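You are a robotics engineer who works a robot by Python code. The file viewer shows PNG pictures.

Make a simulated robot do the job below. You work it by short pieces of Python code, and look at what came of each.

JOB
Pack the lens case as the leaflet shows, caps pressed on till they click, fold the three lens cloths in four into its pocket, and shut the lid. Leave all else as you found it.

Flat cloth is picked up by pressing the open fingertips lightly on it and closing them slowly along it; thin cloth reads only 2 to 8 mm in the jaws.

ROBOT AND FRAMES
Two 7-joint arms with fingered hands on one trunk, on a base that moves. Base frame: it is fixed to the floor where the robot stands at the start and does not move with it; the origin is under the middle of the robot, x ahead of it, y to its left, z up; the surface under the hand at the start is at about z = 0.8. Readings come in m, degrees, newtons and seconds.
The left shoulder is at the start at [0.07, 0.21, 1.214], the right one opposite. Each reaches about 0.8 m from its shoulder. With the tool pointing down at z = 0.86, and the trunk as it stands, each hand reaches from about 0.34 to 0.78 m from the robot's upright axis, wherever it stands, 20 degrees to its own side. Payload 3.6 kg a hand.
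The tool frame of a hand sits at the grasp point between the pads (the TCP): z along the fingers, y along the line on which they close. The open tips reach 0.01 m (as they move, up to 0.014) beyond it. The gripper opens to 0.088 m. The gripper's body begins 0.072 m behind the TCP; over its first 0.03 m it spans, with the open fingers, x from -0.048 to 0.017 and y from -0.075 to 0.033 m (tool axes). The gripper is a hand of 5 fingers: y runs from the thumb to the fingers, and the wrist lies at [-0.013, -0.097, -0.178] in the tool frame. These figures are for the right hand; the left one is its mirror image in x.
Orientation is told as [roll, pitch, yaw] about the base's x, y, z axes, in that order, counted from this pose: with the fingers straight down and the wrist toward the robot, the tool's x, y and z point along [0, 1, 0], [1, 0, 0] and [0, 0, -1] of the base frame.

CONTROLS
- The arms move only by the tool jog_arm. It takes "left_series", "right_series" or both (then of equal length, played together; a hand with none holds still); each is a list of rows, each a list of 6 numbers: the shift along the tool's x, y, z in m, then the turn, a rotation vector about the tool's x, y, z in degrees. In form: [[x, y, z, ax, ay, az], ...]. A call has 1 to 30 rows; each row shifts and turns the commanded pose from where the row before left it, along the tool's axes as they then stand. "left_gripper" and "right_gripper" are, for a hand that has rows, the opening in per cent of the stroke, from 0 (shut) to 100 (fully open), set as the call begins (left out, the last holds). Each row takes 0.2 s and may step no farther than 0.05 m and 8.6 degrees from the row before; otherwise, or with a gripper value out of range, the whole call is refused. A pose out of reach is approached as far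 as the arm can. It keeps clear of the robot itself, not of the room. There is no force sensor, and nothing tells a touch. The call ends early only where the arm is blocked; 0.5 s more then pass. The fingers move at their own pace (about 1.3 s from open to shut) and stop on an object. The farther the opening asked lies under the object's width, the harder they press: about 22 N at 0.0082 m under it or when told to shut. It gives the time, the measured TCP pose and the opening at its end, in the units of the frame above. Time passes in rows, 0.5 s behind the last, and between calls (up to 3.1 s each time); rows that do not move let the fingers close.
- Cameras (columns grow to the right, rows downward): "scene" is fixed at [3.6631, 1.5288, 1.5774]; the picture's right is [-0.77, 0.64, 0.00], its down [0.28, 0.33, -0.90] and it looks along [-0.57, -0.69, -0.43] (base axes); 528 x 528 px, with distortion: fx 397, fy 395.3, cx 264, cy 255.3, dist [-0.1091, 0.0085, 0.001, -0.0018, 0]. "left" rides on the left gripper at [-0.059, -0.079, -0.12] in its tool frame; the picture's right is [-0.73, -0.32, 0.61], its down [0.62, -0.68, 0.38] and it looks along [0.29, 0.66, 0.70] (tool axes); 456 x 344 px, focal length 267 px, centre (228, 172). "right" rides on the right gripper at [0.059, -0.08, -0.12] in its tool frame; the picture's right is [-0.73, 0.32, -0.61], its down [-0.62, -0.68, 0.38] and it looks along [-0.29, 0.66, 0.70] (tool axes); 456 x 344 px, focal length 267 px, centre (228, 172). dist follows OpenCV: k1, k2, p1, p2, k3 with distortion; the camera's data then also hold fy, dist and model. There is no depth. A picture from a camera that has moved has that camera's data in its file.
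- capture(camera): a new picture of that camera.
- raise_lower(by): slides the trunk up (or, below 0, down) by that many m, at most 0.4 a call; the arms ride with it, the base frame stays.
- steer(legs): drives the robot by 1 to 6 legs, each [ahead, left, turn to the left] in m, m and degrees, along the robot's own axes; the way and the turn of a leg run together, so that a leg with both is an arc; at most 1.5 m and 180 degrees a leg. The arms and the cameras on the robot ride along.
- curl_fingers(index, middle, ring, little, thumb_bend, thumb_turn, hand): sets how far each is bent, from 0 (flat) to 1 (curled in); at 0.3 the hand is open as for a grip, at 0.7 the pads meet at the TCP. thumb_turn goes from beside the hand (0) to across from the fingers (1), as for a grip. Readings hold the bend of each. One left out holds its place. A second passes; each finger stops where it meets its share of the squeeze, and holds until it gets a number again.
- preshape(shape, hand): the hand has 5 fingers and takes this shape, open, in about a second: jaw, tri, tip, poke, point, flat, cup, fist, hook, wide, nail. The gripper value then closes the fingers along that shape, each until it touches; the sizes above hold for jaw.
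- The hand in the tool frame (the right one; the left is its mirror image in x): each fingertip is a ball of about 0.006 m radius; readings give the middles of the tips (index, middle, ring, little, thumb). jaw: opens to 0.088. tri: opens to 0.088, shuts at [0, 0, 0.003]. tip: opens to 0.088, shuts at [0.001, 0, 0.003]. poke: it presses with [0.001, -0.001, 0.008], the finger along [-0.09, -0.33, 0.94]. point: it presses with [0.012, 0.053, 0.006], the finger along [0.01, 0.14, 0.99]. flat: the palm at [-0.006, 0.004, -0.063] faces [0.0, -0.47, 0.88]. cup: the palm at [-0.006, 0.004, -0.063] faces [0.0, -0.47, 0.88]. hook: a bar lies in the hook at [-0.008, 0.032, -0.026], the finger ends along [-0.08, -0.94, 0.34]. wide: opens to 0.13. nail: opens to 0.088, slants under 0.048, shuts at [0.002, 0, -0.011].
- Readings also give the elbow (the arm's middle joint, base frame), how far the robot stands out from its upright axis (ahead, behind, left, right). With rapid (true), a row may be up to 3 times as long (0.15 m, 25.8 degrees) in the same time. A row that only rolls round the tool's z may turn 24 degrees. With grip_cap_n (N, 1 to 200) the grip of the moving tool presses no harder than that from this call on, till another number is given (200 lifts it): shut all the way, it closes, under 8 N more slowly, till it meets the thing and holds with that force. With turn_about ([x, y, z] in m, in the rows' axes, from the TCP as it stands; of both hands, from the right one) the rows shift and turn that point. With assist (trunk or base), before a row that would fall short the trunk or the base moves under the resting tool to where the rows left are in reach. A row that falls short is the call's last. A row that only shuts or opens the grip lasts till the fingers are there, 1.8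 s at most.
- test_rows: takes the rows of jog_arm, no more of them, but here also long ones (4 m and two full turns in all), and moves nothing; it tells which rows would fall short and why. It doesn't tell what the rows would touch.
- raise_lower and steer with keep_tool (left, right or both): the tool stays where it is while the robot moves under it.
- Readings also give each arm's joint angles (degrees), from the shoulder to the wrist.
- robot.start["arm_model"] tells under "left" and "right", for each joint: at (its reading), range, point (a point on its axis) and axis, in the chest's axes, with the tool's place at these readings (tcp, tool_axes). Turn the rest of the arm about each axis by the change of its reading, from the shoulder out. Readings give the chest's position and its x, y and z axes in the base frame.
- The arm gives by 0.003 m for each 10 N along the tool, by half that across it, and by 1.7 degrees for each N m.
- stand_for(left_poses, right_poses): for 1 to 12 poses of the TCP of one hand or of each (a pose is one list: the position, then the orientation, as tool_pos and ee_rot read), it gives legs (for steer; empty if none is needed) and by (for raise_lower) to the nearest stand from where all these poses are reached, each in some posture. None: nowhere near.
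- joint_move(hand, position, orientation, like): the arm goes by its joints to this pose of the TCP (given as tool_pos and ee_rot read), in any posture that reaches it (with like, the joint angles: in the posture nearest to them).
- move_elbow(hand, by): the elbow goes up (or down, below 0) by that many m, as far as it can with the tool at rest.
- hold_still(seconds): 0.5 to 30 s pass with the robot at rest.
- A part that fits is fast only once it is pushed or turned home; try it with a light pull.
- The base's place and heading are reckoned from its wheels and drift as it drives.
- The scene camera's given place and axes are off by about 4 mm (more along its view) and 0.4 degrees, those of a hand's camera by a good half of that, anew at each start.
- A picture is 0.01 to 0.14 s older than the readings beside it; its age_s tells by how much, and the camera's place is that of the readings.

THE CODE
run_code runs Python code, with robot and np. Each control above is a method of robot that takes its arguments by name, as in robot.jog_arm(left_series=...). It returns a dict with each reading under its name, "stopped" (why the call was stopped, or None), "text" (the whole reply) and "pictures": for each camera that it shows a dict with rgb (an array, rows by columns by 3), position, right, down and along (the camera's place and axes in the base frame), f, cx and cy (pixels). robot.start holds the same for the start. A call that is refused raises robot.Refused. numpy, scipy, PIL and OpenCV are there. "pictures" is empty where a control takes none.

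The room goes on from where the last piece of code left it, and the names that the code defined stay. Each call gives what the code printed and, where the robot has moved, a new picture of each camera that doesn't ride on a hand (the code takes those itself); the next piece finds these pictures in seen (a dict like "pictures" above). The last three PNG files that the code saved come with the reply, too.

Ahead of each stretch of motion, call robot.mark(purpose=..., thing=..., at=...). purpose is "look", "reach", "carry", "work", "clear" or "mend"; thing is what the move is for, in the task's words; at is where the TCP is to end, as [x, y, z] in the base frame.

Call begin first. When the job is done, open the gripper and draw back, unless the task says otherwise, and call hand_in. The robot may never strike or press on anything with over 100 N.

Request:
begin()

```text
The code runs in /workdir/runs/start0.
t: 0.0
left_tool_pos: [0.4195, 0.3821, 1.1256]
left_ee_rot: [-0.1, 0.1, 0.1]
left_opening: 0.0876
left_shape: jaw
left_bend: [0.3, 0.3, 0.3, 0.3, 0.3, 0.97]
left_fingertips: [[-0.0048, 0.0489, 0.0025], [0.0098, 0.0501, 0.0025], [0.023, 0.0497, -0.0003], [0.0357, 0.0487, -0.0167], [0.0001, -0.0501, 0.0015]]
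left_joint angles: [28.4, 110.3, -20.8, 126.2, 89.8, -54.4, 34.1]
left_elbow: [0.048, 0.502, 1.312]
right_tool_pos: [0.561, -0.0906, 1.1212]
right_ee_rot: [-0.1, 0.1, 0.0]
right_opening: 0.0876
right_shape: jaw
right_bend: [0.3, 0.3, 0.3, 0.3, 0.3, 0.97]
right_fingertips: [[0.0047, 0.0489, 0.0018], [-0.009, 0.0502, 0.0031], [-0.0233, 0.0494, 0.0003], [-0.0368, 0.0473, -0.0164], [0.0001, -0.0498, 0.0012]]
right_joint angles: [123.7, 31.1, -117.2, 103.9, -100.7, 62.8, -103.9]
right_elbow: [0.307, -0.346, 1.357]
trunk travel left (down, up): [-0.75, 0.19]
robot x, y, heading: [0.0009, -0.0001, -0.0]
stands out: [0.62, 0.27, 0.58, 0.42]
chest position: [0.0027, 0.0012, 1.2141]
chest axes: [[1.0, 0.0, -0.0022], [0.0, 1.0, -0.001], [0.0022, 0.001, 1.0]]
at 0 s; pictures: scene
```

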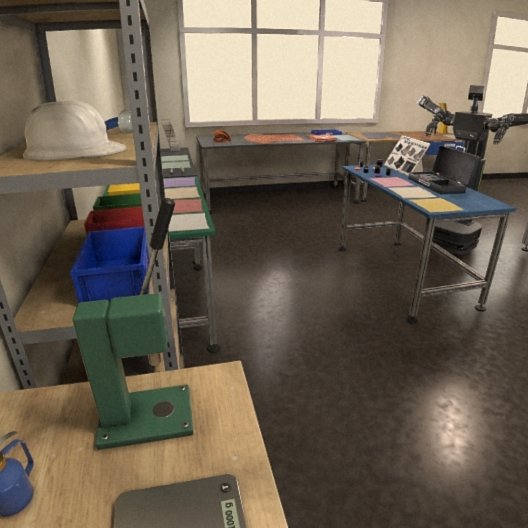

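```python
from PIL import Image
import json
print(robot.start.keys())
print({k:v for k,v in robot.start.items() if k not in('pictures','text')})
for c in ['scene','left','right']:
    r=robot.capture(camera=c)
    p=r['pictures'][c]
    print(c,{k:v for k,v in p.items() if k!='rgb'})
    im=Image.fromarray(p['rgb'])
    if c=='scene':
        im=im.crop((330,80,528,260)).resize((198*5,180*5),Image.LANCZOS)
    else: im=im.resize((912,688),Image.LANCZOS)
    im.save(f'{c}0.png')
```

```text
dict_keys(['stopped', 'text', 't', 'left_tool_pos', 'left_ee_rot', 'left_opening', 'left_shape', 'left_bend', 'left_fingertips', 'left_joint angles', 'left_elbow', 'right_tool_pos', 'right_ee_rot', 'right_opening', 'right_shape', 'right_bend', 'right_fingertips', 'right_joint angles', 'right_elbow', 'trunk travel left (down, up)', 'robot x, y, heading', 'stands out', 'chest position', 'chest axes', 'pictures', 'arm_model'])
{'stopped': None, 't': 0.0, 'left_tool_pos': [0.4195, 0.3821, 1.1256], 'left_ee_rot': [-0.1, 0.1, 0.1], 'left_opening': 0.0876, 'left_shape': 'jaw', 'left_bend': [0.3, 0.3, 0.3, 0.3, 0.3, 0.97], 'left_fingertips': [[-0.0048, 0.0489, 0.0025], [0.0098, 0.0501, 0.0025], [0.023, 0.0497, -0.0003], [0.0357, 0.0487, -0.0167], [0.0001, -0.0501, 0.0015]], 'left_joint angles': [28.4, 110.3, -20.8, 126.2, 89.8, -54.4, 34.1], 'left_elbow': [0.048, 0.502, 1.312], 'right_tool_pos': [0.561, -0.0906, 1.1212], 'right_ee_rot': [-0.1, 0.1, 0.0], 'right_opening': 0.0876, 'right_shape': 'jaw', 'right_bend': [0.3, 0.3, 0.3, 0.3, 0.3, 0.97], 'right_fingertips': [[0.0047, 0.0489, 0.0018], [-0.009, 0.0502, 0.0031], [-0.0233, 0.0494, 0.0003], [-0.0368, 0.0473, -0.0164], [0.0001, -0.0498, 0.0012]], 'right_joint angles': [123.7, 31.1, -117.2, 103.9, -100.7, 62.8, -103.9], 'right_elbow': [0.307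, -0.346, 1.357], 'trunk travel left (down, up)': [-0.75, 0.19], 'robot x, y, heading': [0.0009, -0.0001, -0.0], 'stands out': [0.62, 0.27, 0.58, 0.42], 'chest position': [0.0027, 0.0012, 1.2141], 'chest axes': [[1.0, 0.0, -0.0022], [0.0, 1.0, -0.001], [0.0022, 0.001, 1.0]], 'arm_model': {'left': {'at': [28.35, 110.29, -20.85, 126.19, 89.85, -54.35, 34.07], 'range': [[-66.0, 170.0], [-23.0, 147.0], [-147.0, 147.0], [2.0, 144.0], [-164.0, 164.0], [-81.0, 81.0], [-172.0, 172.0]], 'point': [[0.0673, 0.1411, 0.0004], [0.0673, 0.2091, 0.0005], [0.0521, 0.2954, 0.0286], [0.0452, 0.5003, 0.0987], [0.141, 0.4821, 0.1031], [0.317, 0.3922, 0.0917], [0.3503, 0.3922, 0.0479]], 'axis': [[0.0, -1.0, -0.001], [0.879, -0.0005, 0.4768], [0.1653, -0.9377, -0.3057], [0.1051, 0.325, -0.9399], [-0.889, 0.4542, 0.0576], [-0.4453, -0.8286, -0.3392], [-0.6045, -0.0012, 0.7966]], 'slides': [False, False, False, False, False, False, False], 'tcp': [0.4145, 0.3798, -0.0858], 'tool_axes': [[-0.0012, 1.0, 0.0006], [1.0, 0.0012, 0.0033], [0.0033, 0.0006, -1.0]]}, 'right': {'at': [123.74, 31.08, -117.24, 103.92, -100.66, 62.78, -103.89], 'range': [[-66.0, 170.0], [-23.0, 147.0], [-147.0, 147.0], [2.0, 144.0], [-164.0, 164.0], [-81.0, 81.0], [-172.0, 172.0]], 'point': [[0.0673, -0.1436, 0.0002], [0.0673, -0.2115, 0.0001], [0.1328, -0.2591, 0.044], [0.304, -0.3478, 0.1428], [0.3702, -0.2766, 0.1335], [0.4586, -0.1056, 0.087], [0.4918, -0.1056, 0.0432]], 'axis': [[0.0, -1.0, -0.001], [0.5573, 0.0008, -0.8303], [0.7111, -0.5167, 0.4768], [-0.2993, 0.3912, 0.8703], [0.4465, 0.8635, -0.2346], [-0.7734, 0.2405, -0.5866], [0.6044, 0.0007, -0.7967]], 'slides': [False, False, False, False, False, False, False], 'tcp': [0.556, -0.0929, -0.0905], 'tool_axes': [[-0.0001, 1.0, 0.0008], [1.0, 0.0001, 0.0033], [0.0033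, 0.0008, -1.0]]}}}
scene {'position': array([3.6631, 1.5288, 1.5774]), 'right': array([-0.7706,  0.6373,  0.    ]), 'down': array([ 0.2756,  0.3333, -0.9017]), 'along': array([-0.5746, -0.6948, -0.4324]), 'f': 397.0, 'cx': 264.0, 'cy': 255.3, 'fy': 395.3, 'dist': array([-0.1091,  0.0085,  0.001 , -0.0018,  0.    ]), 'model': 'radial', 'age_s': 0.126}
left {'position': array([0.3398, 0.3222, 1.2467]), 'right': array([-0.3226, -0.7277, -0.6052]), 'down': array([-0.6827,  0.6218, -0.3836]), 'along': array([ 0.6555,  0.2894, -0.6975]), 'f': 266.9, 'cx': 228.0, 'cy': 172.0, 'age_s': 0.133}
right {'position': array([ 0.4814, -0.0314,  1.2412]), 'right': array([ 0.3242, -0.7246,  0.6081]), 'down': array([-0.6815, -0.6248, -0.3812]), 'along': array([ 0.6561, -0.2908, -0.6963]), 'f': 266.9, 'cx': 228.0, 'cy': 172.0, 'age_s': 0.135}
at 0 s; pictures: scene0.png, left0.png, right0.png
```

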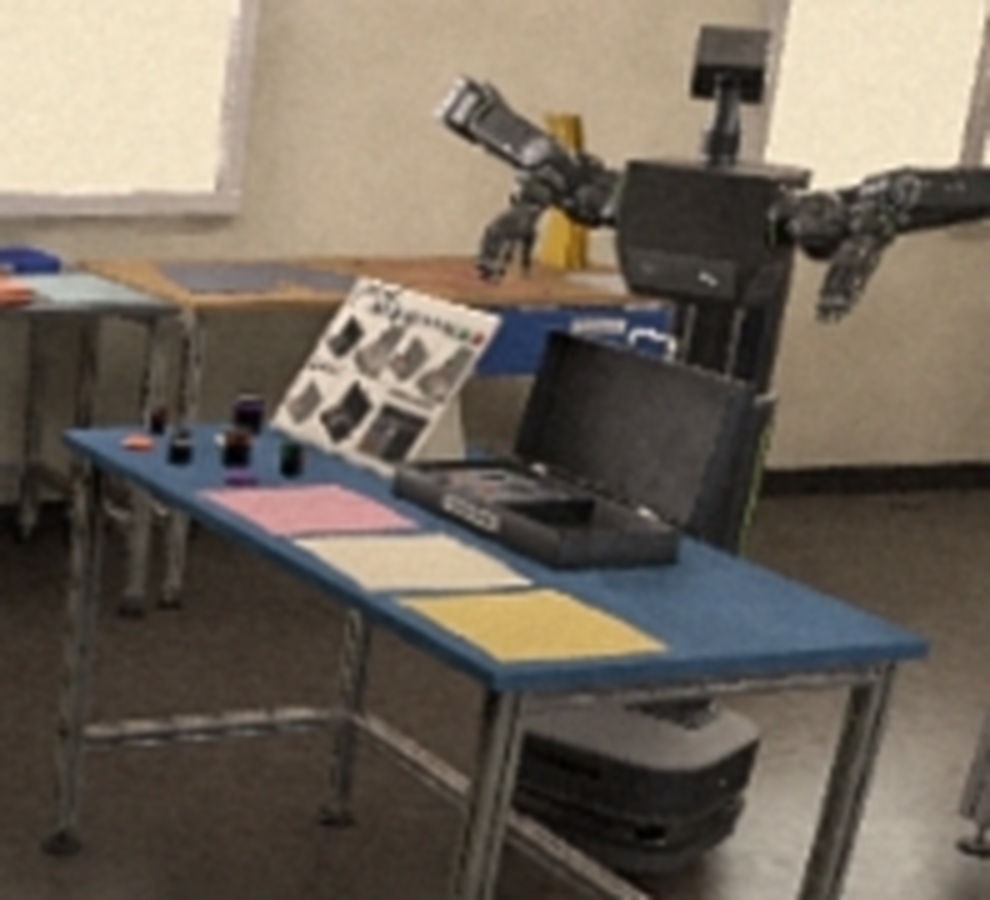

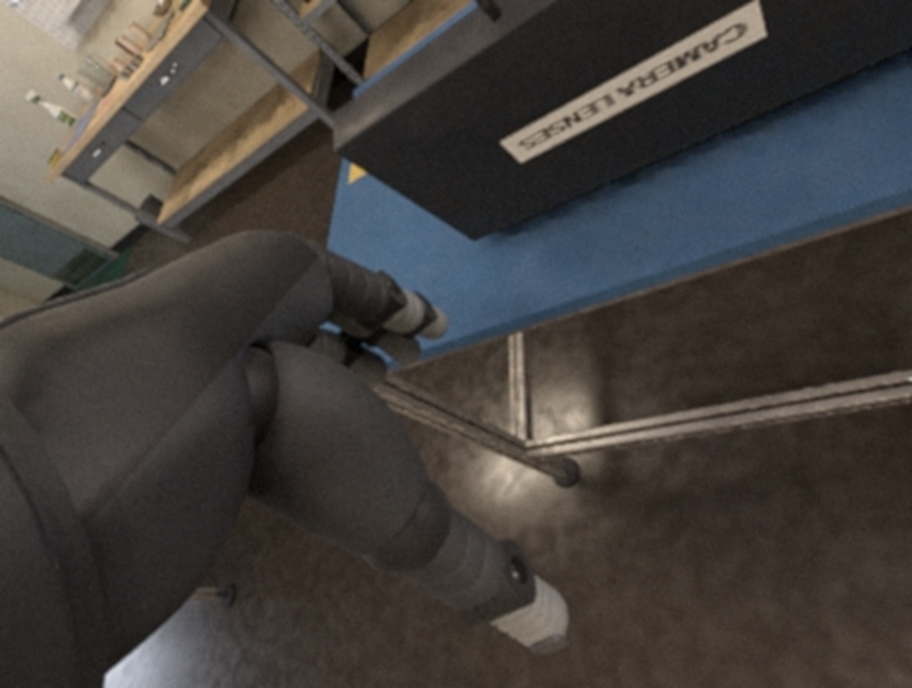

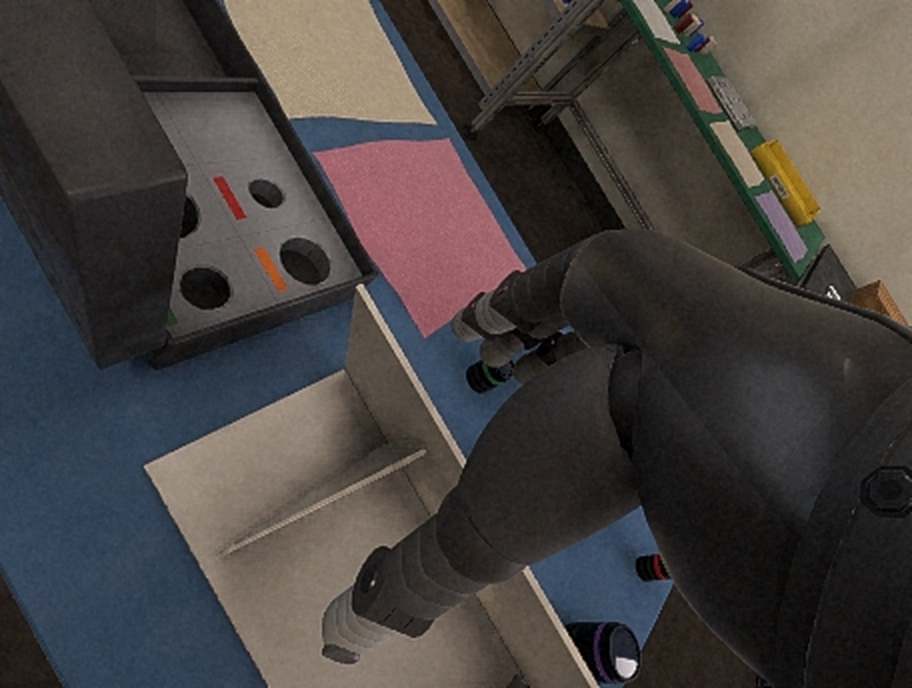

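```python
import cv2
from scipy.spatial.transform import Rotation as Rot
np.set_printoptions(precision=4,suppress=True,linewidth=160)
def cap(c):
    return robot.capture(camera=c)['pictures'][c]
def K_of(p):
    return np.array([[p['f'],0,p['cx']],[0,p.get('fy',p['f']),p['cy']],[0,0,1.]])
def Rc(p):
    R=np.array([p['right'],p['down'],p['along']]).T
    U,_,V=np.linalg.svd(R); return U@V
def ray(p,u,v):
    d=np.array(p.get('dist',np.zeros(5)),float)
    xy=cv2.undistortPoints(np.array([[[u,v]]],float),K_of(p),d)[0,0]
    r=Rc(p)@np.array([xy[0],xy[1],1.]); return r/np.linalg.norm(r)
def bp(p,u,v,z):
    r=ray(p,u,v); o=np.array(p['position']); return o+r*(z-o[2])/r[2]
def proj(p,P):
    P=np.atleast_2d(np.array(P,float))
    Q=(P-np.array(p['position']))@Rc(p)
    d=np.array(p.get('dist',np.zeros(5)),float)
    uv,_=cv2.projectPoints(Q,np.zeros(3),np.zeros(3),K_of(p),d)
    return uv[:,0]
def tri(obs):
    A=np.zeros((3,3));b=np.zeros(3)
    for p,u,v in obs:
        r=ray(p,u,v);M=np.eye(3)-np.outer(r,r);A+=M;b+=M@np.array(p['position'])
    X=np.linalg.solve(A,b)
    return X,[np.round(proj(p,X)[0]-[u,v],1) for p,u,v in obs]
S0=cap('scene');L0=cap('left');R0=cap('right')
def s5(u,v): return (330+u/5-0.5,80+v/5-0.5)
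for n,uv in dict(frontR=(65,432),frontL=(500,678),backL=(928,645),yel1=(400,598),yel2=(550,590),yel3=(668,648),yel4=(503,660),pink1=(200,493),pink2=(335,484),pink3=(420,527),pink4=(280,535),case1=(560,568),case2=(678,562),case3=(397,495),green=(290,476),orange=(236,466),white=(180,463),red=(156,432),purple=(249,430),capO=(137,443),capP=(240,481),leaf1=(272,428),leaf2=(400,478)).items():
    print(n,bp(S0,*s5(*uv),0.8))
for n,uv in dict(p1=(315,153),p2=(450,138),p3=(425,337),c1=(290,118),c2=(438,124),green=(480,385),red=(645,575),case=(155,367),stand=(146,467)).items():
    print(n,bp(R0,uv[0]/2,uv[1]/2,0.8))
for n,uv in dict(corner=(388,372),edge=(910,208),yel=(349,183)).items():
    print(n,bp(L0,uv[0]/2,uv[1]/2,0.8))
# floor points
for n,uv in dict(leg1=(343,248),leg2=(412,320),leg3=(481,308),leg4=(397,243),greenleg=(213,348),greenleg2=(198,266),rightleg=(524,249),gl=(211,214),gl2=(337,187)).items():
    print(n,bp(S0,*uv,0.0))
Image.fromarray(S0['rgb']).resize((1056,1056),Image.LANCZOS).save('s.png')
```

```text
frontR [ 0.9406 -0.6835  0.8   ]
frontL [1.5218 0.4778 0.8   ]
backL [0.9293 0.7716 0.8   ]
yel1 [1.3364 0.2275 0.8   ]
yel2 [1.1319 0.3362 0.8   ]
yel3 [1.2395 0.556  0.8   ]
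yel4 [1.4577 0.4462 0.8   ]
pink1 [ 1.0999 -0.2751  0.8   ]
pink2 [ 0.8713 -0.1775  0.8   ]
pink3 [0.9918 0.0502 0.8   ]
pink4 [ 1.205  -0.0535  0.8   ]
case1 [1.019  0.2919 0.8   ]
case2 [0.8404 0.3847 0.8   ]
case3 [ 0.8495 -0.0767  0.8   ]
green [ 0.8869 -0.2529  0.8   ]
orange [ 0.9033 -0.3478  0.8   ]
white [ 0.9632 -0.4172  0.8   ]
red [ 0.8088 -0.5862  0.8   ]
purple [ 0.657  -0.4962  0.8   ]
capO [ 0.9051 -0.5527  0.8   ]
capP [ 0.9831 -0.2828  0.8   ]
leaf1 [ 0.6082 -0.481   0.8   ]
leaf2 [ 0.7454 -0.1351  0.8   ]
p1 [0.98   0.0446 0.8   ]
p2 [ 1.2077 -0.0644  0.8   ]
p3 [ 0.8738 -0.1774  0.8   ]
c1 [0.9956 0.0899 0.8   ]
c2 [ 1.2113 -0.0384  0.8   ]
green [ 0.8721 -0.2661  0.8   ]
red [ 0.8065 -0.5899  0.8   ]
case [0.6669 0.0066 0.8   ]
stand [ 0.602  -0.0368  0.8   ]
corner [0.8007 0.6114 0.8   ]
edge [0.5623 0.1266 0.8   ]
yel [1.2382 0.5626 0.8   ]
leg1 [ 0.8778 -0.6476  0.    ]
leg2 [1.4385 0.4551 0.    ]
leg3 [0.9025 0.7185 0.    ]
leg4 [ 0.3616 -0.38    0.    ]
greenleg [ 2.6609 -0.1787  0.    ]
greenleg2 [ 2.1482 -1.2055  0.    ]
rightleg [-0.549   0.5473  0.    ]
gl [ 1.3275 -2.2756  0.    ]
gl2 [-0.7231 -2.1074  0.    ]
at 0 s; pictures: s.png
```

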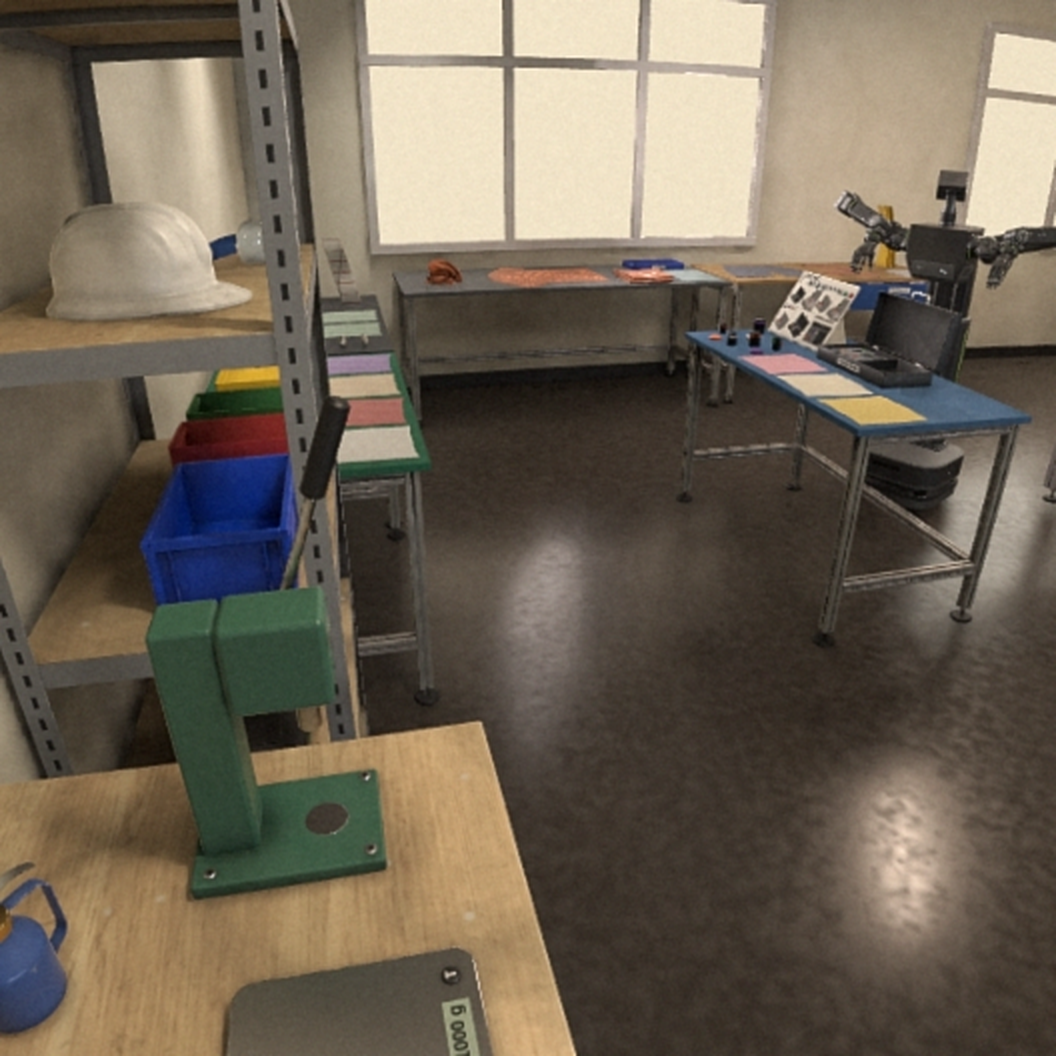

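```python
F0=np.array([1.231,-0.103]); TH=np.radians(153.4)
def toT(P):
    d=np.array(P[:2])-F0
    return np.array([d[0]*np.cos(TH)+d[1]*np.sin(TH),-d[0]*np.sin(TH)+d[1]*np.cos(TH)])
for n,(u,v,z) in dict(grayFL=(405,293,.8),grayFR=(728,283,.8),grayBL=(395,272,.8),grayleg=(713,404,0),grayleg2=(727,401,0),grayleg3=(418,425,0),green1=(430,463,.8),green2=(395,353,.8),green3=(375,297,.8),wood=(930,283,.8),legR=(1050,498,0),wall=(500,383,0),wall2=(1030,355,0)).items():
    print(n,toT(bp(S0,u/2,v/2,z)))
print('leaflet top',tri([(S0,*s5(500,318)),(R0,360/2,287/2)]))
print('lid top',tri([(S0,*s5(553,333)),(R0,185/2,180/2)]))
def twist(a,b):
    # a,b = (x,y,deg); constant body twist
    th=np.radians(b[2]-a[2]); h=np.radians(a[2])
    d=np.array(b[:2])-np.array(a[:2]); d=np.array([[np.cos(h),np.sin(h)],[-np.sin(h),np.cos(h)]])@d
    V=np.eye(2) if abs(th)<1e-6 else np.array([[np.sin(th),-(1-np.cos(th))],[1-np.cos(th),np.sin(th)]])/th
    v=np.linalg.solve(V,d); return [float(v[0]),float(v[1]),float(b[2]-a[2])]
def roll_out(a,leg,n=20):
    out=[]
    for s in np.linspace(0,1,n+1):
        th=np.radians(leg[2])*s;h=np.radians(a[2])
        V=np.eye(2) if abs(th)<1e-6 else np.array([[np.sin(th),-(1-np.cos(th))],[1-np.cos(th),np.sin(th)]])/th
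        d=V@np.array(leg[:2])*s
        out.append([*(np.array(a[:2])+np.array([[np.cos(h),-np.sin(h)],[np.sin(h),np.cos(h)]])@d),a[2]+leg[2]*s])
    return np.array(out)
st=(*toT([0,0]),-153.4)
W=[st,(0.95,1.12,-115),(-0.35,1.08,-45),(-0.50,0.25,0)]
for a,b in zip(W[:-1],W[1:]):
    lg=twist(a,b);P=roll_out(a,lg)
    cl=np.hypot(np.maximum(0,np.maximum(-P[:,0],P[:,0]-0.66)),np.maximum(0,np.abs(P[:,1])-0.65))
    print(lg,cl.min(),P[:,1].max(),P[:,0].min(),P[:,0].max())
```

```text
grayFL [-1.1128  1.8702]
grayFR [0.7835 1.8222]
grayBL [-1.1101  2.6436]
grayleg [0.8236 1.95  ]
grayleg2 [0.9433 1.9907]
grayleg3 [-1.0767  1.9583]
green1 [-1.2628 -0.632 ]
green2 [-1.2648  0.5485]
green3 [-1.279   1.7943]
wood [2.1604 1.7265]
legR [1.8939 0.2131]
wall [-0.4307  2.7099]
wall2 [4.2085 2.7208]
leaflet top (array([ 0.6399, -0.0552,  1.0622]), [array([0.2, 0.1]), array([2.4, 0.3])])
lid top (array([0.6294, 0.0283, 1.0521]), [array([-0.4, -0.1]), array([-3.7, -1.3])])
[-0.34297576594314216, -0.6132791173903346, 38.400000000000006] 0.4699728147704283 1.12 0.95 1.1478383502570477
[-0.1984651493990528, -1.3708779597515683, 70.0] 0.552268050859363 1.3049591885694478 -0.3499999999999994 0.95
[0.1837313204646631, -0.8457942048986802, 45.0] 0.4999999999999999 1.08 -0.5249459508607024 -0.35
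at 0 s; pictures: none, as the robot has not moved
```

```python
def fromT(X,Y,z=None):
    p=F0+np.array([X*np.cos(TH)-Y*np.sin(TH),X*np.sin(TH)+Y*np.cos(TH)])
    return p if z is None else np.array([p[0],p[1],z])
def show(r,keys=('t','stopped','robot x, y, heading','left_tool_pos','left_ee_rot','left_opening','right_tool_pos','right_ee_rot','right_opening')):
    print({k:r.get(k) for k in keys})
def baseT(r):
    b=r['robot x, y, heading']; return (*toT(b[:2]),(b[2]-153.4+180)%360-180)
robot.mark(purpose='reach',thing='front of the table with the lens case and leaflet',at=fromT(0.06,0.16,1.12).tolist())
r=robot.steer(legs=[twist(st,(0.95,1.10,-115))])
show(r);print(baseT(r));print(r['text'])
for c in ['left','right']:
    p=cap(c);Image.fromarray(p['rgb']).resize((912,688),Image.LANCZOS).save(f'{c}.png')
```

```text
{'t': 4.2, 'stopped': None, 'robot x, y, heading': [-0.1183, -0.6626, 37.7], 'left_tool_pos': [-0.017, -0.1049, 1.1262], 'left_ee_rot': [-0.1, 0.1, 37.8], 'left_opening': 0.0876, 'right_tool_pos': [0.3843, -0.3919, 1.1219], 'right_ee_rot': [-0.1, 0.1, 37.7], 'right_opening': 0.0876}
(np.float64(0.955916326212784), np.float64(1.1045300481561626), -115.7)
t: 4.2
left_tool_pos: [-0.017, -0.1049, 1.1262]
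left_ee_rot: [-0.1, 0.1, 37.8]
left_opening: 0.0876
left_shape: jaw
left_bend: [0.3, 0.3, 0.3, 0.3, 0.3, 0.97]
left_fingertips: [[-0.0048, 0.0489, 0.0025], [0.0098, 0.0501, 0.0025], [0.023, 0.0497, -0.0003], [0.0357, 0.0487, -0.0167], [0.0001, -0.0501, 0.0015]]
left_joint angles: [28.3, 110.2, -20.7, 126.2, 89.9, -54.5, 34.1]
left_elbow: [-0.384, -0.236, 1.312]
right_tool_pos: [0.3843, -0.3919, 1.1219]
right_ee_rot: [-0.1, 0.1, 37.7]
right_opening: 0.0876
right_shape: jaw
right_bend: [0.3, 0.3, 0.3, 0.3, 0.3, 0.97]
right_fingertips: [[0.0047, 0.0489, 0.0018], [-0.009, 0.0502, 0.0031], [-0.0233, 0.0494, 0.0003], [-0.0368, 0.0473, -0.0164], [0.0001, -0.0498, 0.0012]]
right_joint angles: [123.8, 31.1, -117.2, 103.9, -100.6, 62.8, -104.0]
right_elbow: [0.34, -0.749, 1.357]
trunk travel left (down, up): [-0.75, 0.19]
robot x, y, heading: [-0.1183, -0.6626, 37.7]
stands out: [0.62, 0.27, 0.58, 0.42]
chest position: [-0.1136, -0.6609, 1.2141]
chest axes: [[0.7907, 0.6122, -0.0017], [-0.6122, 0.7907, -0.0004], [0.0011, 0.0014, 1.0]]
at 4 s; pictures: scene, left.png, right.png
```

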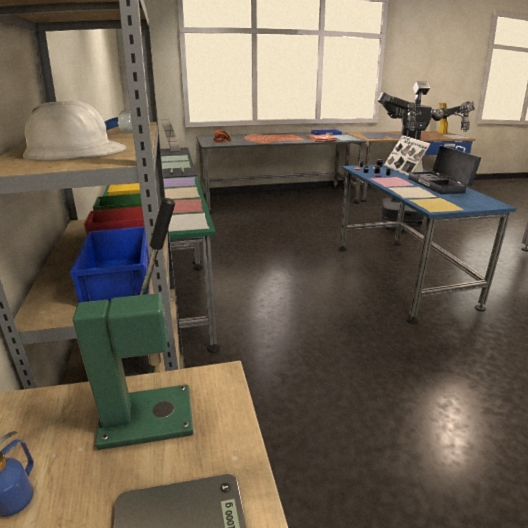

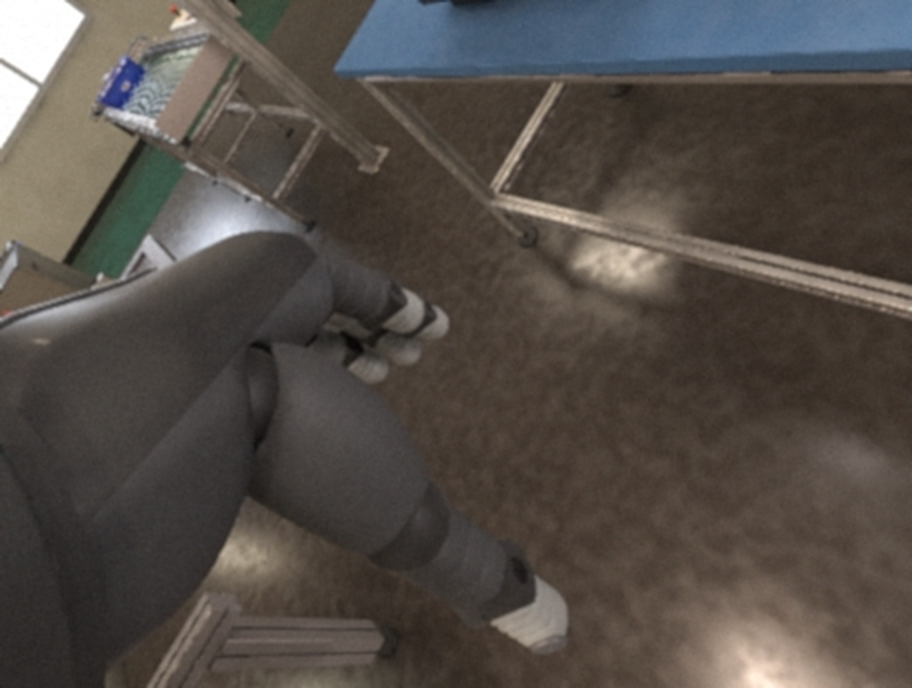

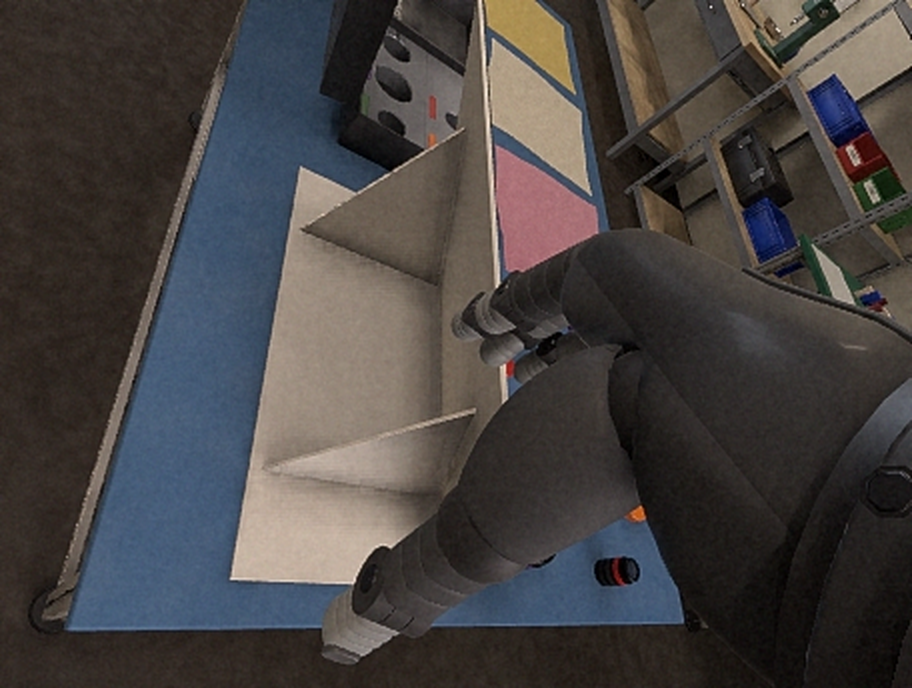

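```python
R1=cap('right')
a=baseT(r)
w2=(-0.35,1.03,-45);w3=(-0.45,0.25,0)
for aa,bb in ((a,w2),(w2,w3)):
    lg=twist(aa,bb);P=roll_out(aa,lg)
    cl=np.hypot(np.maximum(0,np.maximum(-P[:,0],P[:,0]-0.66)),np.maximum(0,np.abs(P[:,1])-0.65))
    print(lg,cl.min(),P[:,1].max(),P[:,0].min(),P[:,0].max())
r=robot.steer(legs=[twist(a,w2),twist(w2,w3)])
show(r);print(baseT(r))
L2=cap('left');R2=cap('right');S2=cap('scene')
for c,p in (('left',L2),('right',R2)):
    Image.fromarray(p['rgb']).resize((1368,1032),Image.LANCZOS).save(f'{c}.png')
```

```text
[-0.15508777893372044, -1.3862179670987524, 70.7] 0.5142802234982943 1.2771606998912846 -0.35 0.955916326212784
[0.21149933882815283, -0.7787562783653179, 45.0] 0.4499999999999999 1.03 -0.4858687563316342 -0.35
{'t': 15.2, 'stopped': None, 'robot x, y, heading': [1.5475, -0.5422, 150.7], 'left_tool_pos': [0.9956, -0.6732, 1.1255], 'left_ee_rot': [-0.2, 0.1, 150.8], 'left_opening': 0.0876, 'right_tool_pos': [1.1032, -0.1918, 1.122], 'right_ee_rot': [-0.2, 0.1, 150.7], 'right_opening': 0.0876}
(np.float64(-0.4796556073384477), np.float64(0.2509967895188799), -2.700000000000017)
at 15 s; pictures: scene, left.png, right.png
```

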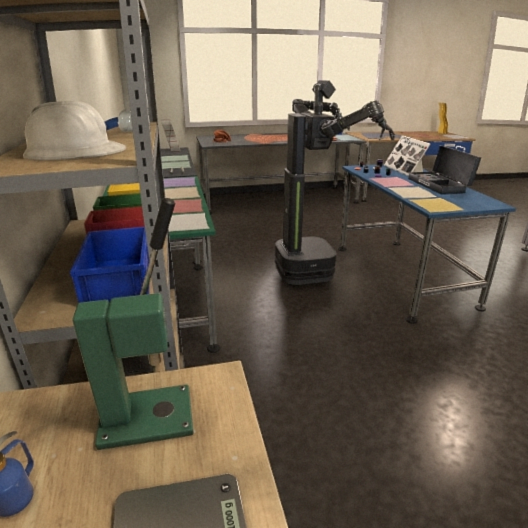

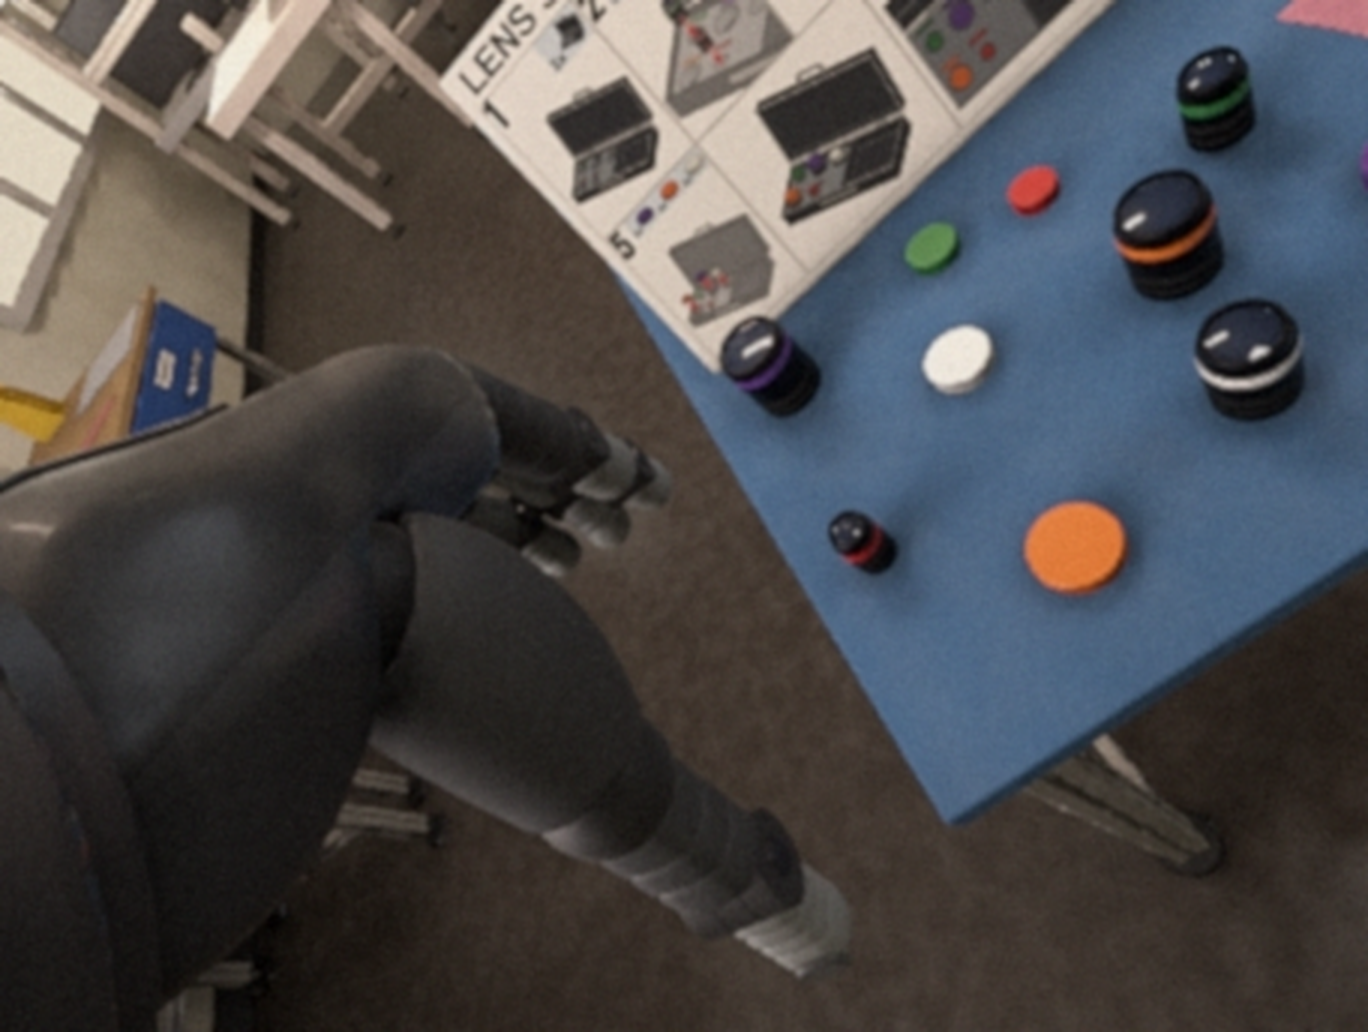

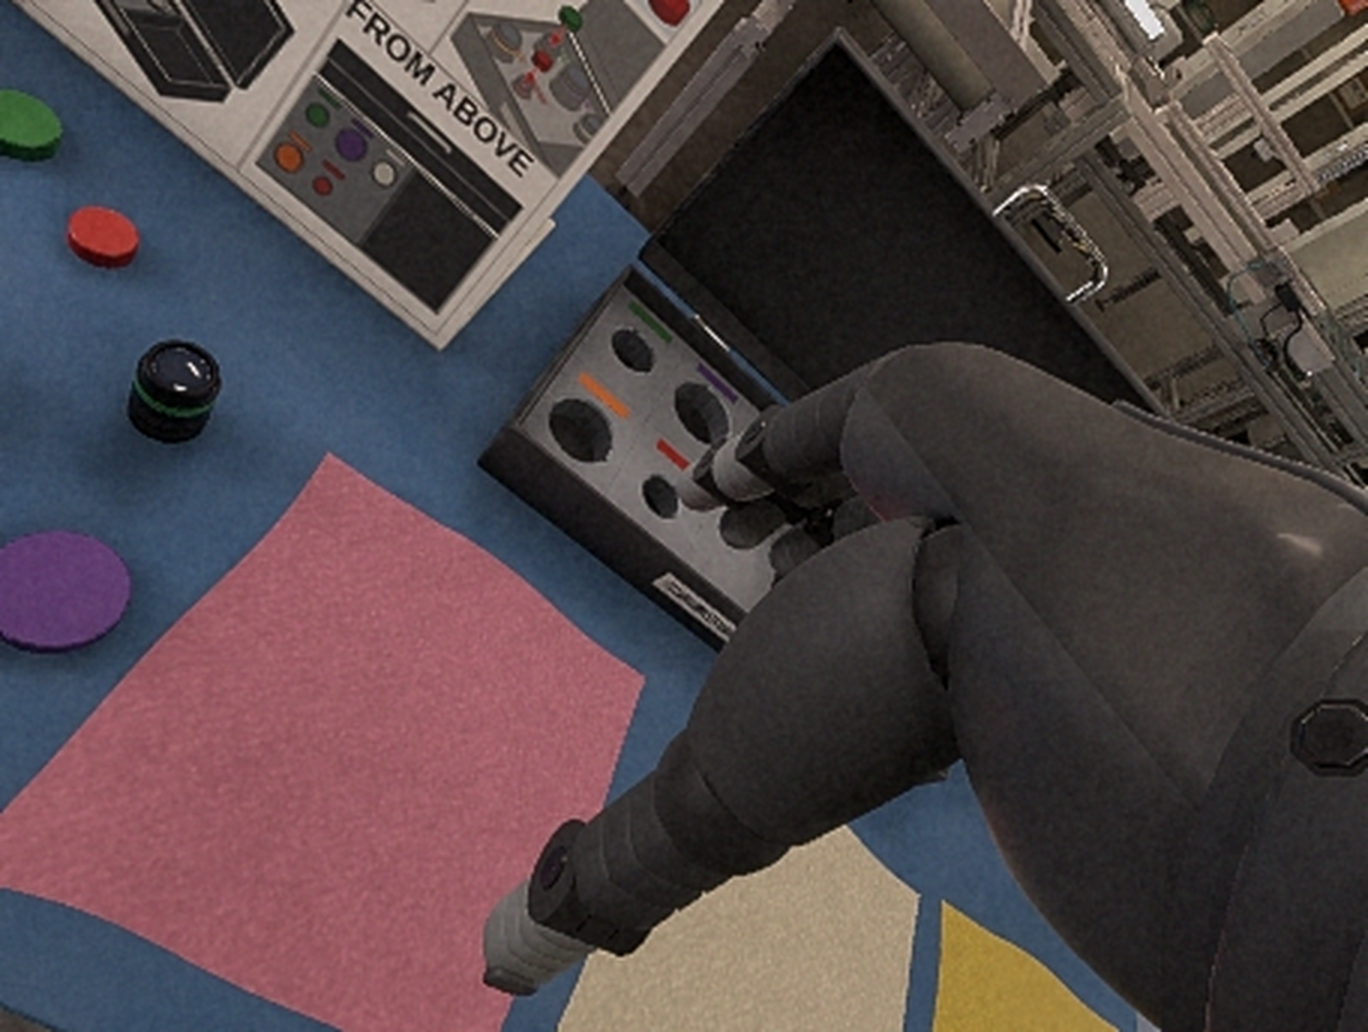

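```python
def u3(u,v,s=3): return ((u+0.5)/s-0.5,(v+0.5)/s-0.5)
print('green cap',tri([(L2,*u3(932,243)),(R2,*u3(20,118))]))
print('red cap',tri([(L2,*u3(1033,186)),(R2,*u3(103,232))]))
print('green lens top',tri([(L2,*u3(1212,74)),(R2,*u3(178,369))]))
print('pink corner',tri([(L2,*u3(1278,17)),(R2,*u3(329,453))]))
for n,uv in dict(corner=(948,822),front=(1368,545),left=(612,268)).items():
    P=bp(L2,*u3(*uv),0.8);print(n,P,toT(P))
for n,uv in dict(leafBR=(441,349),pinkBL=(329,453),pinkBR=(644,679),pinkFL=(-10,885),creamBR=(919,895),yelBL=(943,900),caseFL=(478,464),edge=(0,1003)).items():
    P=bp(R2,*u3(*uv),0.8);print(n,P,toT(P))
```

```text
green cap (array([ 0.7379, -0.3634,  0.8087]), [array([1.1, 0.7]), array([ 0.6, -1.6])])
red cap (array([ 0.793 , -0.3155,  0.8091]), [array([1.4, 0.8]), array([ 0.7, -1.8])])
green lens top (array([ 0.8887, -0.2691,  0.8452]), [array([1.3, 0.6]), array([ 0.6, -1.5])])
pink corner (array([ 0.8871, -0.1848,  0.7988]), [array([1.7, 0.6]), array([ 0.6, -1.7])])
corner [ 0.9247 -0.7081  0.8   ] [0.0029 0.6782]
front [ 1.0349 -0.4996  0.8   ] [-0.0023  0.4424]
left [ 0.3571 -0.4081  0.8   ] [0.6448 0.6641]
leafBR [ 0.7902 -0.1237  0.8   ] [0.3849 0.2159]
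pinkBL [ 0.8914 -0.1858  0.8   ] [0.2666 0.2261]
pinkBR [1.005  0.0338 0.8   ] [ 0.2633 -0.0211]
pinkFL [ 1.1185 -0.2875  0.8   ] [0.018  0.2154]
creamBR [1.1531 0.2899 0.8   ] [ 0.2456 -0.3165]
yelBL [1.1583 0.3194 0.8   ] [ 0.2541 -0.3452]
caseFL [ 0.8722 -0.0931  0.8   ] [0.3253 0.1518]
edge [ 1.16   -0.2748  0.8   ] [-0.0135  0.1854]
at 15 s; pictures: none, as the robot has not moved
```

```python
from scipy.spatial.transform import Slerp
from scipy.optimize import least_squares
import pickle
R00=np.array([[0,1,0],[1,0,0],[0,0,-1.]]).T
def Rz(a): return Rot.from_euler('z',a,degrees=True).as_matrix()
def Ry(a): return Rot.from_euler('y',a,degrees=True).as_matrix()
def Rx(a): return Rot.from_euler('x',a,degrees=True).as_matrix()
RT=Rz(153.4); PT=np.array([F0[0],F0[1],0.])
def ori(yaw=0,pitch=0,roll=0): return Rz(yaw)@Ry(pitch)@Rx(roll)@R00   # table frame
def ypr(R): 
    e=Rot.from_matrix(R@R00.T).as_euler('xyz',degrees=True); return e[::-1]
def B(p): return (PT+RT@np.array(p,float))
def poseB(p,R): return [*map(float,B(p)),*map(float,Rot.from_matrix(RT@R@R00.T).as_euler('xyz',degrees=True))]
def meas(h,r=None):
    r=r or LAST
    e=r[h+'_ee_rot']; R=Rot.from_euler('xyz',e,degrees=True).as_matrix()@R00
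    return RT.T@(np.array(r[h+'_tool_pos'])-PT), RT.T@R
LAST=r
PICS={}
def picT(p,cam,r=None):
    q=dict(p); q['position']=RT.T@(np.array(p['position'])-PT)
    for k in('right','down','along'): q[k]=RT.T@np.array(p[k])
    q['cam']=cam
    if cam!='scene' and r is not None: q['tool']=meas(cam,r); q['tips']=np.array(r[cam+'_fingertips'])
    return q
def shot(cam,name=None,s=3,save=True):
    rr=robot.capture(camera=cam)
    q=picT(rr['pictures'][cam],cam,rr if cam+'_tool_pos' in rr else LAST)
    if name:
        PICS[name]=q; Image.fromarray(q['rgb']).save(f'raw_{name}.jpg',quality=98)
    if save:
        h,w=q['rgb'].shape[:2]
        Image.fromarray(q['rgb']).resize((w*s,h*s),Image.LANCZOS).save(f'{cam}.png')
    return q
print(robot.capture(camera='left').keys())
l2=shot('left','l2',save=False);r2=shot('right','r2',save=False)
for n,(uv,z) in dict(green=((1212,74),.845),orange=((1163,207),.85),white=((1249,337),.85),purple=((755,345),.86),red=((852,532),.835),cG=((932,243),.809),cR=((1033,186),.809),cW=((957,355),.809),cO=((1075,547),.809)).items():
    print(n,bp(l2,*u3(*uv),z))
for n,(uv,z) in dict(cP=((56,590),.809),hG=((633,350),.84),hP=((701,412),.84),hO=((580,430),.84),hR=((662,496),.84),lidTL=((838,33),1.052),lidBL=((641,254),.87),caseBL=((630,264),.855),caseFL=((505,425),.855)).items():
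    print(n,bp(r2,*u3(*uv),z))
print(meas('left'),meas('right'))
```

```text
dict_keys(['stopped', 'text', 'taken', 'pictures'])
green [0.2349 0.3015 0.845 ]
orange [0.1821 0.3785 0.85  ]
white [0.0891 0.4121 0.85  ]
purple [0.3232 0.5936 0.86  ]
red [0.1615 0.6217 0.835 ]
cG [0.3278 0.454  0.809 ]
cR [0.3009 0.3861 0.809 ]
cW [0.2335 0.5    0.809 ]
cO [0.0778 0.5334 0.809 ]
cP [0.1229 0.2737 0.809 ]
hG [0.4699 0.1087 0.84  ]
hP [0.4672 0.0367 0.84  ]
hO [0.3703 0.1128 0.84  ]
hR [0.3702 0.0379 0.84  ]
lidTL [0.6091 0.1438 1.052 ]
lidBL [0.5262 0.1474 0.87  ]
caseBL [0.5278 0.1482 0.855 ]
caseFL [0.3204 0.1577 0.855 ]
(array([-0.0448,  0.6152,  1.1255]), array([[ 0.0454,  0.999 , -0.0019],
       [ 0.999 , -0.0454, -0.0034],
       [-0.0035, -0.0017, -1.    ]])) (array([0.0745, 0.1366, 1.122 ]), array([[ 0.0471,  0.9989, -0.0019],
       [ 0.9989, -0.0471, -0.0034],
       [-0.0035, -0.0017, -1.    ]]))
at 15 s; pictures: none, as the robot has not moved
```

```python
AM=robot.start['arm_model']
def fk(h,q,full=False):
    m=AM[h]; R=np.eye(3); t=np.zeros(3); pts=[];axs=[]
    for i in range(7):
        a=np.array(m['axis'][i]);a=a/np.linalg.norm(a);p=np.array(m['point'][i])
        pts.append(R@p+t);axs.append(R@a)
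        Ri=Rot.from_rotvec(a*np.radians(q[i]-m['at'][i])).as_matrix()
        t=R@(p-Ri@p)+t; R=R@Ri
    P=R@np.array(m['tcp'])+t; RR=R@np.array(m['tool_axes']).T
    return (P,RR,np.array(pts),np.array(axs)) if full else (P,RR)
def ik(h,p,R,base,zc,q0,margin=3):
    Rb=Rz(base[2]); pc=Rb.T@(np.array(p)-np.array([base[0],base[1],zc])); Rcc=Rb.T@R
    rg=np.array(AM[h]['range']);lo=rg[:,0]+margin;hi=rg[:,1]-margin
    q=np.clip(np.array(q0,float),lo,hi)
    for it in range(120):
        P,RR,pts,axs=fk(h,q,True)
        e=np.r_[pc-P,0.2*Rot.from_matrix(Rcc@RR.T).as_rotvec()]
        if np.linalg.norm(e)<2e-4: break
        J=np.vstack([np.cross(axs,P-pts).T,0.2*axs.T])
        free=np.ones(7,bool)
        for _ in range(3):
            Jf=J*free; dq=np.degrees(Jf.T@np.linalg.solve(Jf@Jf.T+2e-4*np.eye(6),e))
            bad=((q<=lo+1e-6)&(dq<0))|((q>=hi-1e-6)&(dq>0))
            if not bad.any(): break
            free&=~bad
        dq*=min(1,12/max(1e-9,np.abs(dq).max()))
        q=np.clip(q+dq,lo,hi)
    return q,np.linalg.norm(e)
def chestT(r=None):
    r=r or LAST; return baseT(r),r['chest position'][2]
b,zc=chestT()
print(ik('left',*meas('left'),b,zc,LAST['left_joint angles']))
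targets=dict(green=(0.235,0.30,.835),orange=(.182,.378,.84),white=(.089,.412,.84),purple=(.323,.594,.85),red=(.16,.62,.83),cP=(.123,.274,.806),cO=(.078,.533,.806),hG=(.47,.109,.86),hW=(.47,-.035,.86),hO=(.37,.113,.86),hR=(.37,.038,.86))
for base in [(-0.2,0.08,0),(-0.2,0.0,0),(-0.15,-0.05,10),(-0.25,0.0,0)]:
  for zc in (1.214,):
    print(base,zc)
    for n,p in targets.items():
        s=''
        for yaw in (-90,-60,-45,-30,-15,0,15,30,45,60,90):
            q,e=ik('left',p,ori(yaw),base,zc,[40,40,-30,90,60,-30,34])
            s+=f'{yaw:4d}' if e<1e-3 else '   .'
        print(f'{n:8s}',s)
```

```text
(array([ 28.0197, 109.7551, -21.1512, 125.0626,  90.0637, -54.2757,  33.0147]), np.float64(0.00012421024651508282))
(-0.2, 0.08, 0) 1.214
green     -90 -60 -45 -30 -15   0  15  30  45   .   .
orange    -90 -60 -45 -30 -15   0  15  30  45   .   .
white     -90 -60 -45 -30 -15   0  15   .   .   .   .
purple      .   . -45 -30 -15   0  15  30  45  60  90
red       -90 -60 -45 -30 -15   0  15  30  45  60  90
cP        -90 -60 -45 -30 -15   0  15  30  45   .   .
cO        -90 -60 -45 -30 -15   0  15  30  45  60   .
hG          . -60 -45 -30 -15   0  15  30   .   .   .
hW          .   .   .   .   .   .   .   .   .   .   .
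hO        -90 -60 -45 -30 -15   0  15   .   .   .   .
hR        -90 -60 -45 -30 -15   0   .   .   .   .   .
(-0.2, 0.0, 0) 1.214
green     -90 -60 -45 -30 -15   0  15  30  45  60   .
orange    -90 -60 -45 -30 -15   0  15  30  45  60   .
white     -90 -60 -45 -30 -15   0  15  30  45  60   .
purple      .   .   .   . -15   0  15  30  45  60  90
red         .   . -45 -30 -15   0  15  30  45  60  90
cP        -90 -60 -45 -30 -15   0  15  30  45  60   .
cO        -90 -60 -45 -30 -15   0  15  30  45  60  90
hG          . -60 -45 -30 -15   0  15  30  45  60   .
hW          .   . -45 -30 -15   0  15   .   .   .   .
hO        -90 -60 -45 -30 -15   0  15  30   .   .   .
hR        -90 -60 -45 -30 -15   0  15   .   .   .   .
(-0.15, -0.05, 10) 1.214
green     -90 -60 -45 -30 -15   0  15  30  45  60   .
orange    -90 -60 -45 -30 -15   0  15  30  45  60   .
white     -90 -60 -45 -30 -15   0  15  30  45  60   .
purple      .   .   .   .   .   0  15  30  45  60  90
red         .   .   . -30 -15   0  15  30  45  60  90
cP        -90 -60 -45 -30 -15   0  15  30  45  60   .
cO        -90 -60 -45 -30 -15   0  15  30  45  60  90
hG          . -60 -45 -30 -15   0  15  30  45   .   .
hW          . -60 -45 -30 -15   0  15  30   .   .   .
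hO        -90 -60 -45 -30 -15   0  15  30   .   .   .
hR        -90 -60 -45 -30 -15   0  15   .   .   .   .
(-0.25, 0.0, 0) 1.214
green     -90 -60 -45 -30 -15   0  15  30  45  60   .
orange    -90 -60 -45 -30 -15   0  15  30  45  60  90
white     -90 -60 -45 -30 -15   0  15  30  45  60   .
purple      .   .   .   .   .   0  15  30  45  60  90
red         .   . -45 -30 -15   0  15  30  45  60  90
cP        -90 -60 -45 -30 -15   0  15  30  45  60   .
cO        -90 -60 -45 -30 -15   0  15  30  45  60  90
hG          .   .   .   . -15   0  15   .   .   .   .
hW          .   .   .   .   .   .   .   .   .   .   .
hO        -90 -60 -45 -30 -15   0  15  30   .   .   .
hR        -90 -60 -45 -30 -15   0  15   .   .  60   .
at 15 s; pictures: none, as the robot has not moved
```

```python
robot.mark(purpose='reach',thing='lenses and lens case',at=B((0.25,0.38,1.125)).tolist())
r=robot.steer(legs=[twist(baseT(LAST),(-0.17,0.0,0))]);LAST=r
show(r);print(baseT(r));print(meas('left')[0],meas('right')[0])
def shot(cam,name=None,s=3,save=True):
    rr=robot.capture(camera=cam)
    q=picT(rr['pictures'][cam],cam,LAST)
    if name:
        PICS[name]=q
    if save:
        h,w=q['rgb'].shape[:2]
        Image.fromarray(q['rgb']).resize((w*s,h*s),Image.LANCZOS).save(f'{cam}.png')
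    return q
l3=shot('left','l3');r3=shot('right','r3')
```

```text
{'t': 17.6, 'stopped': None, 'robot x, y, heading': [1.39, -0.1773, 153.5], 'left_tool_pos': [0.8425, -0.3282, 1.126], 'left_ee_rot': [0.0, 0.2, 153.7], 'left_opening': 0.0876, 'right_tool_pos': [0.9263, 0.1577, 1.1207], 'right_ee_rot': [0.0, 0.2, 153.6], 'right_opening': 0.0876}
(np.float64(-0.17543902388387997), np.float64(-0.004758035169199246), 0.09999999999999432)
[0.2465 0.3753 1.126 ] [ 0.3892 -0.0967  1.1207]
at 18 s; pictures: scene, left.png, right.png
```

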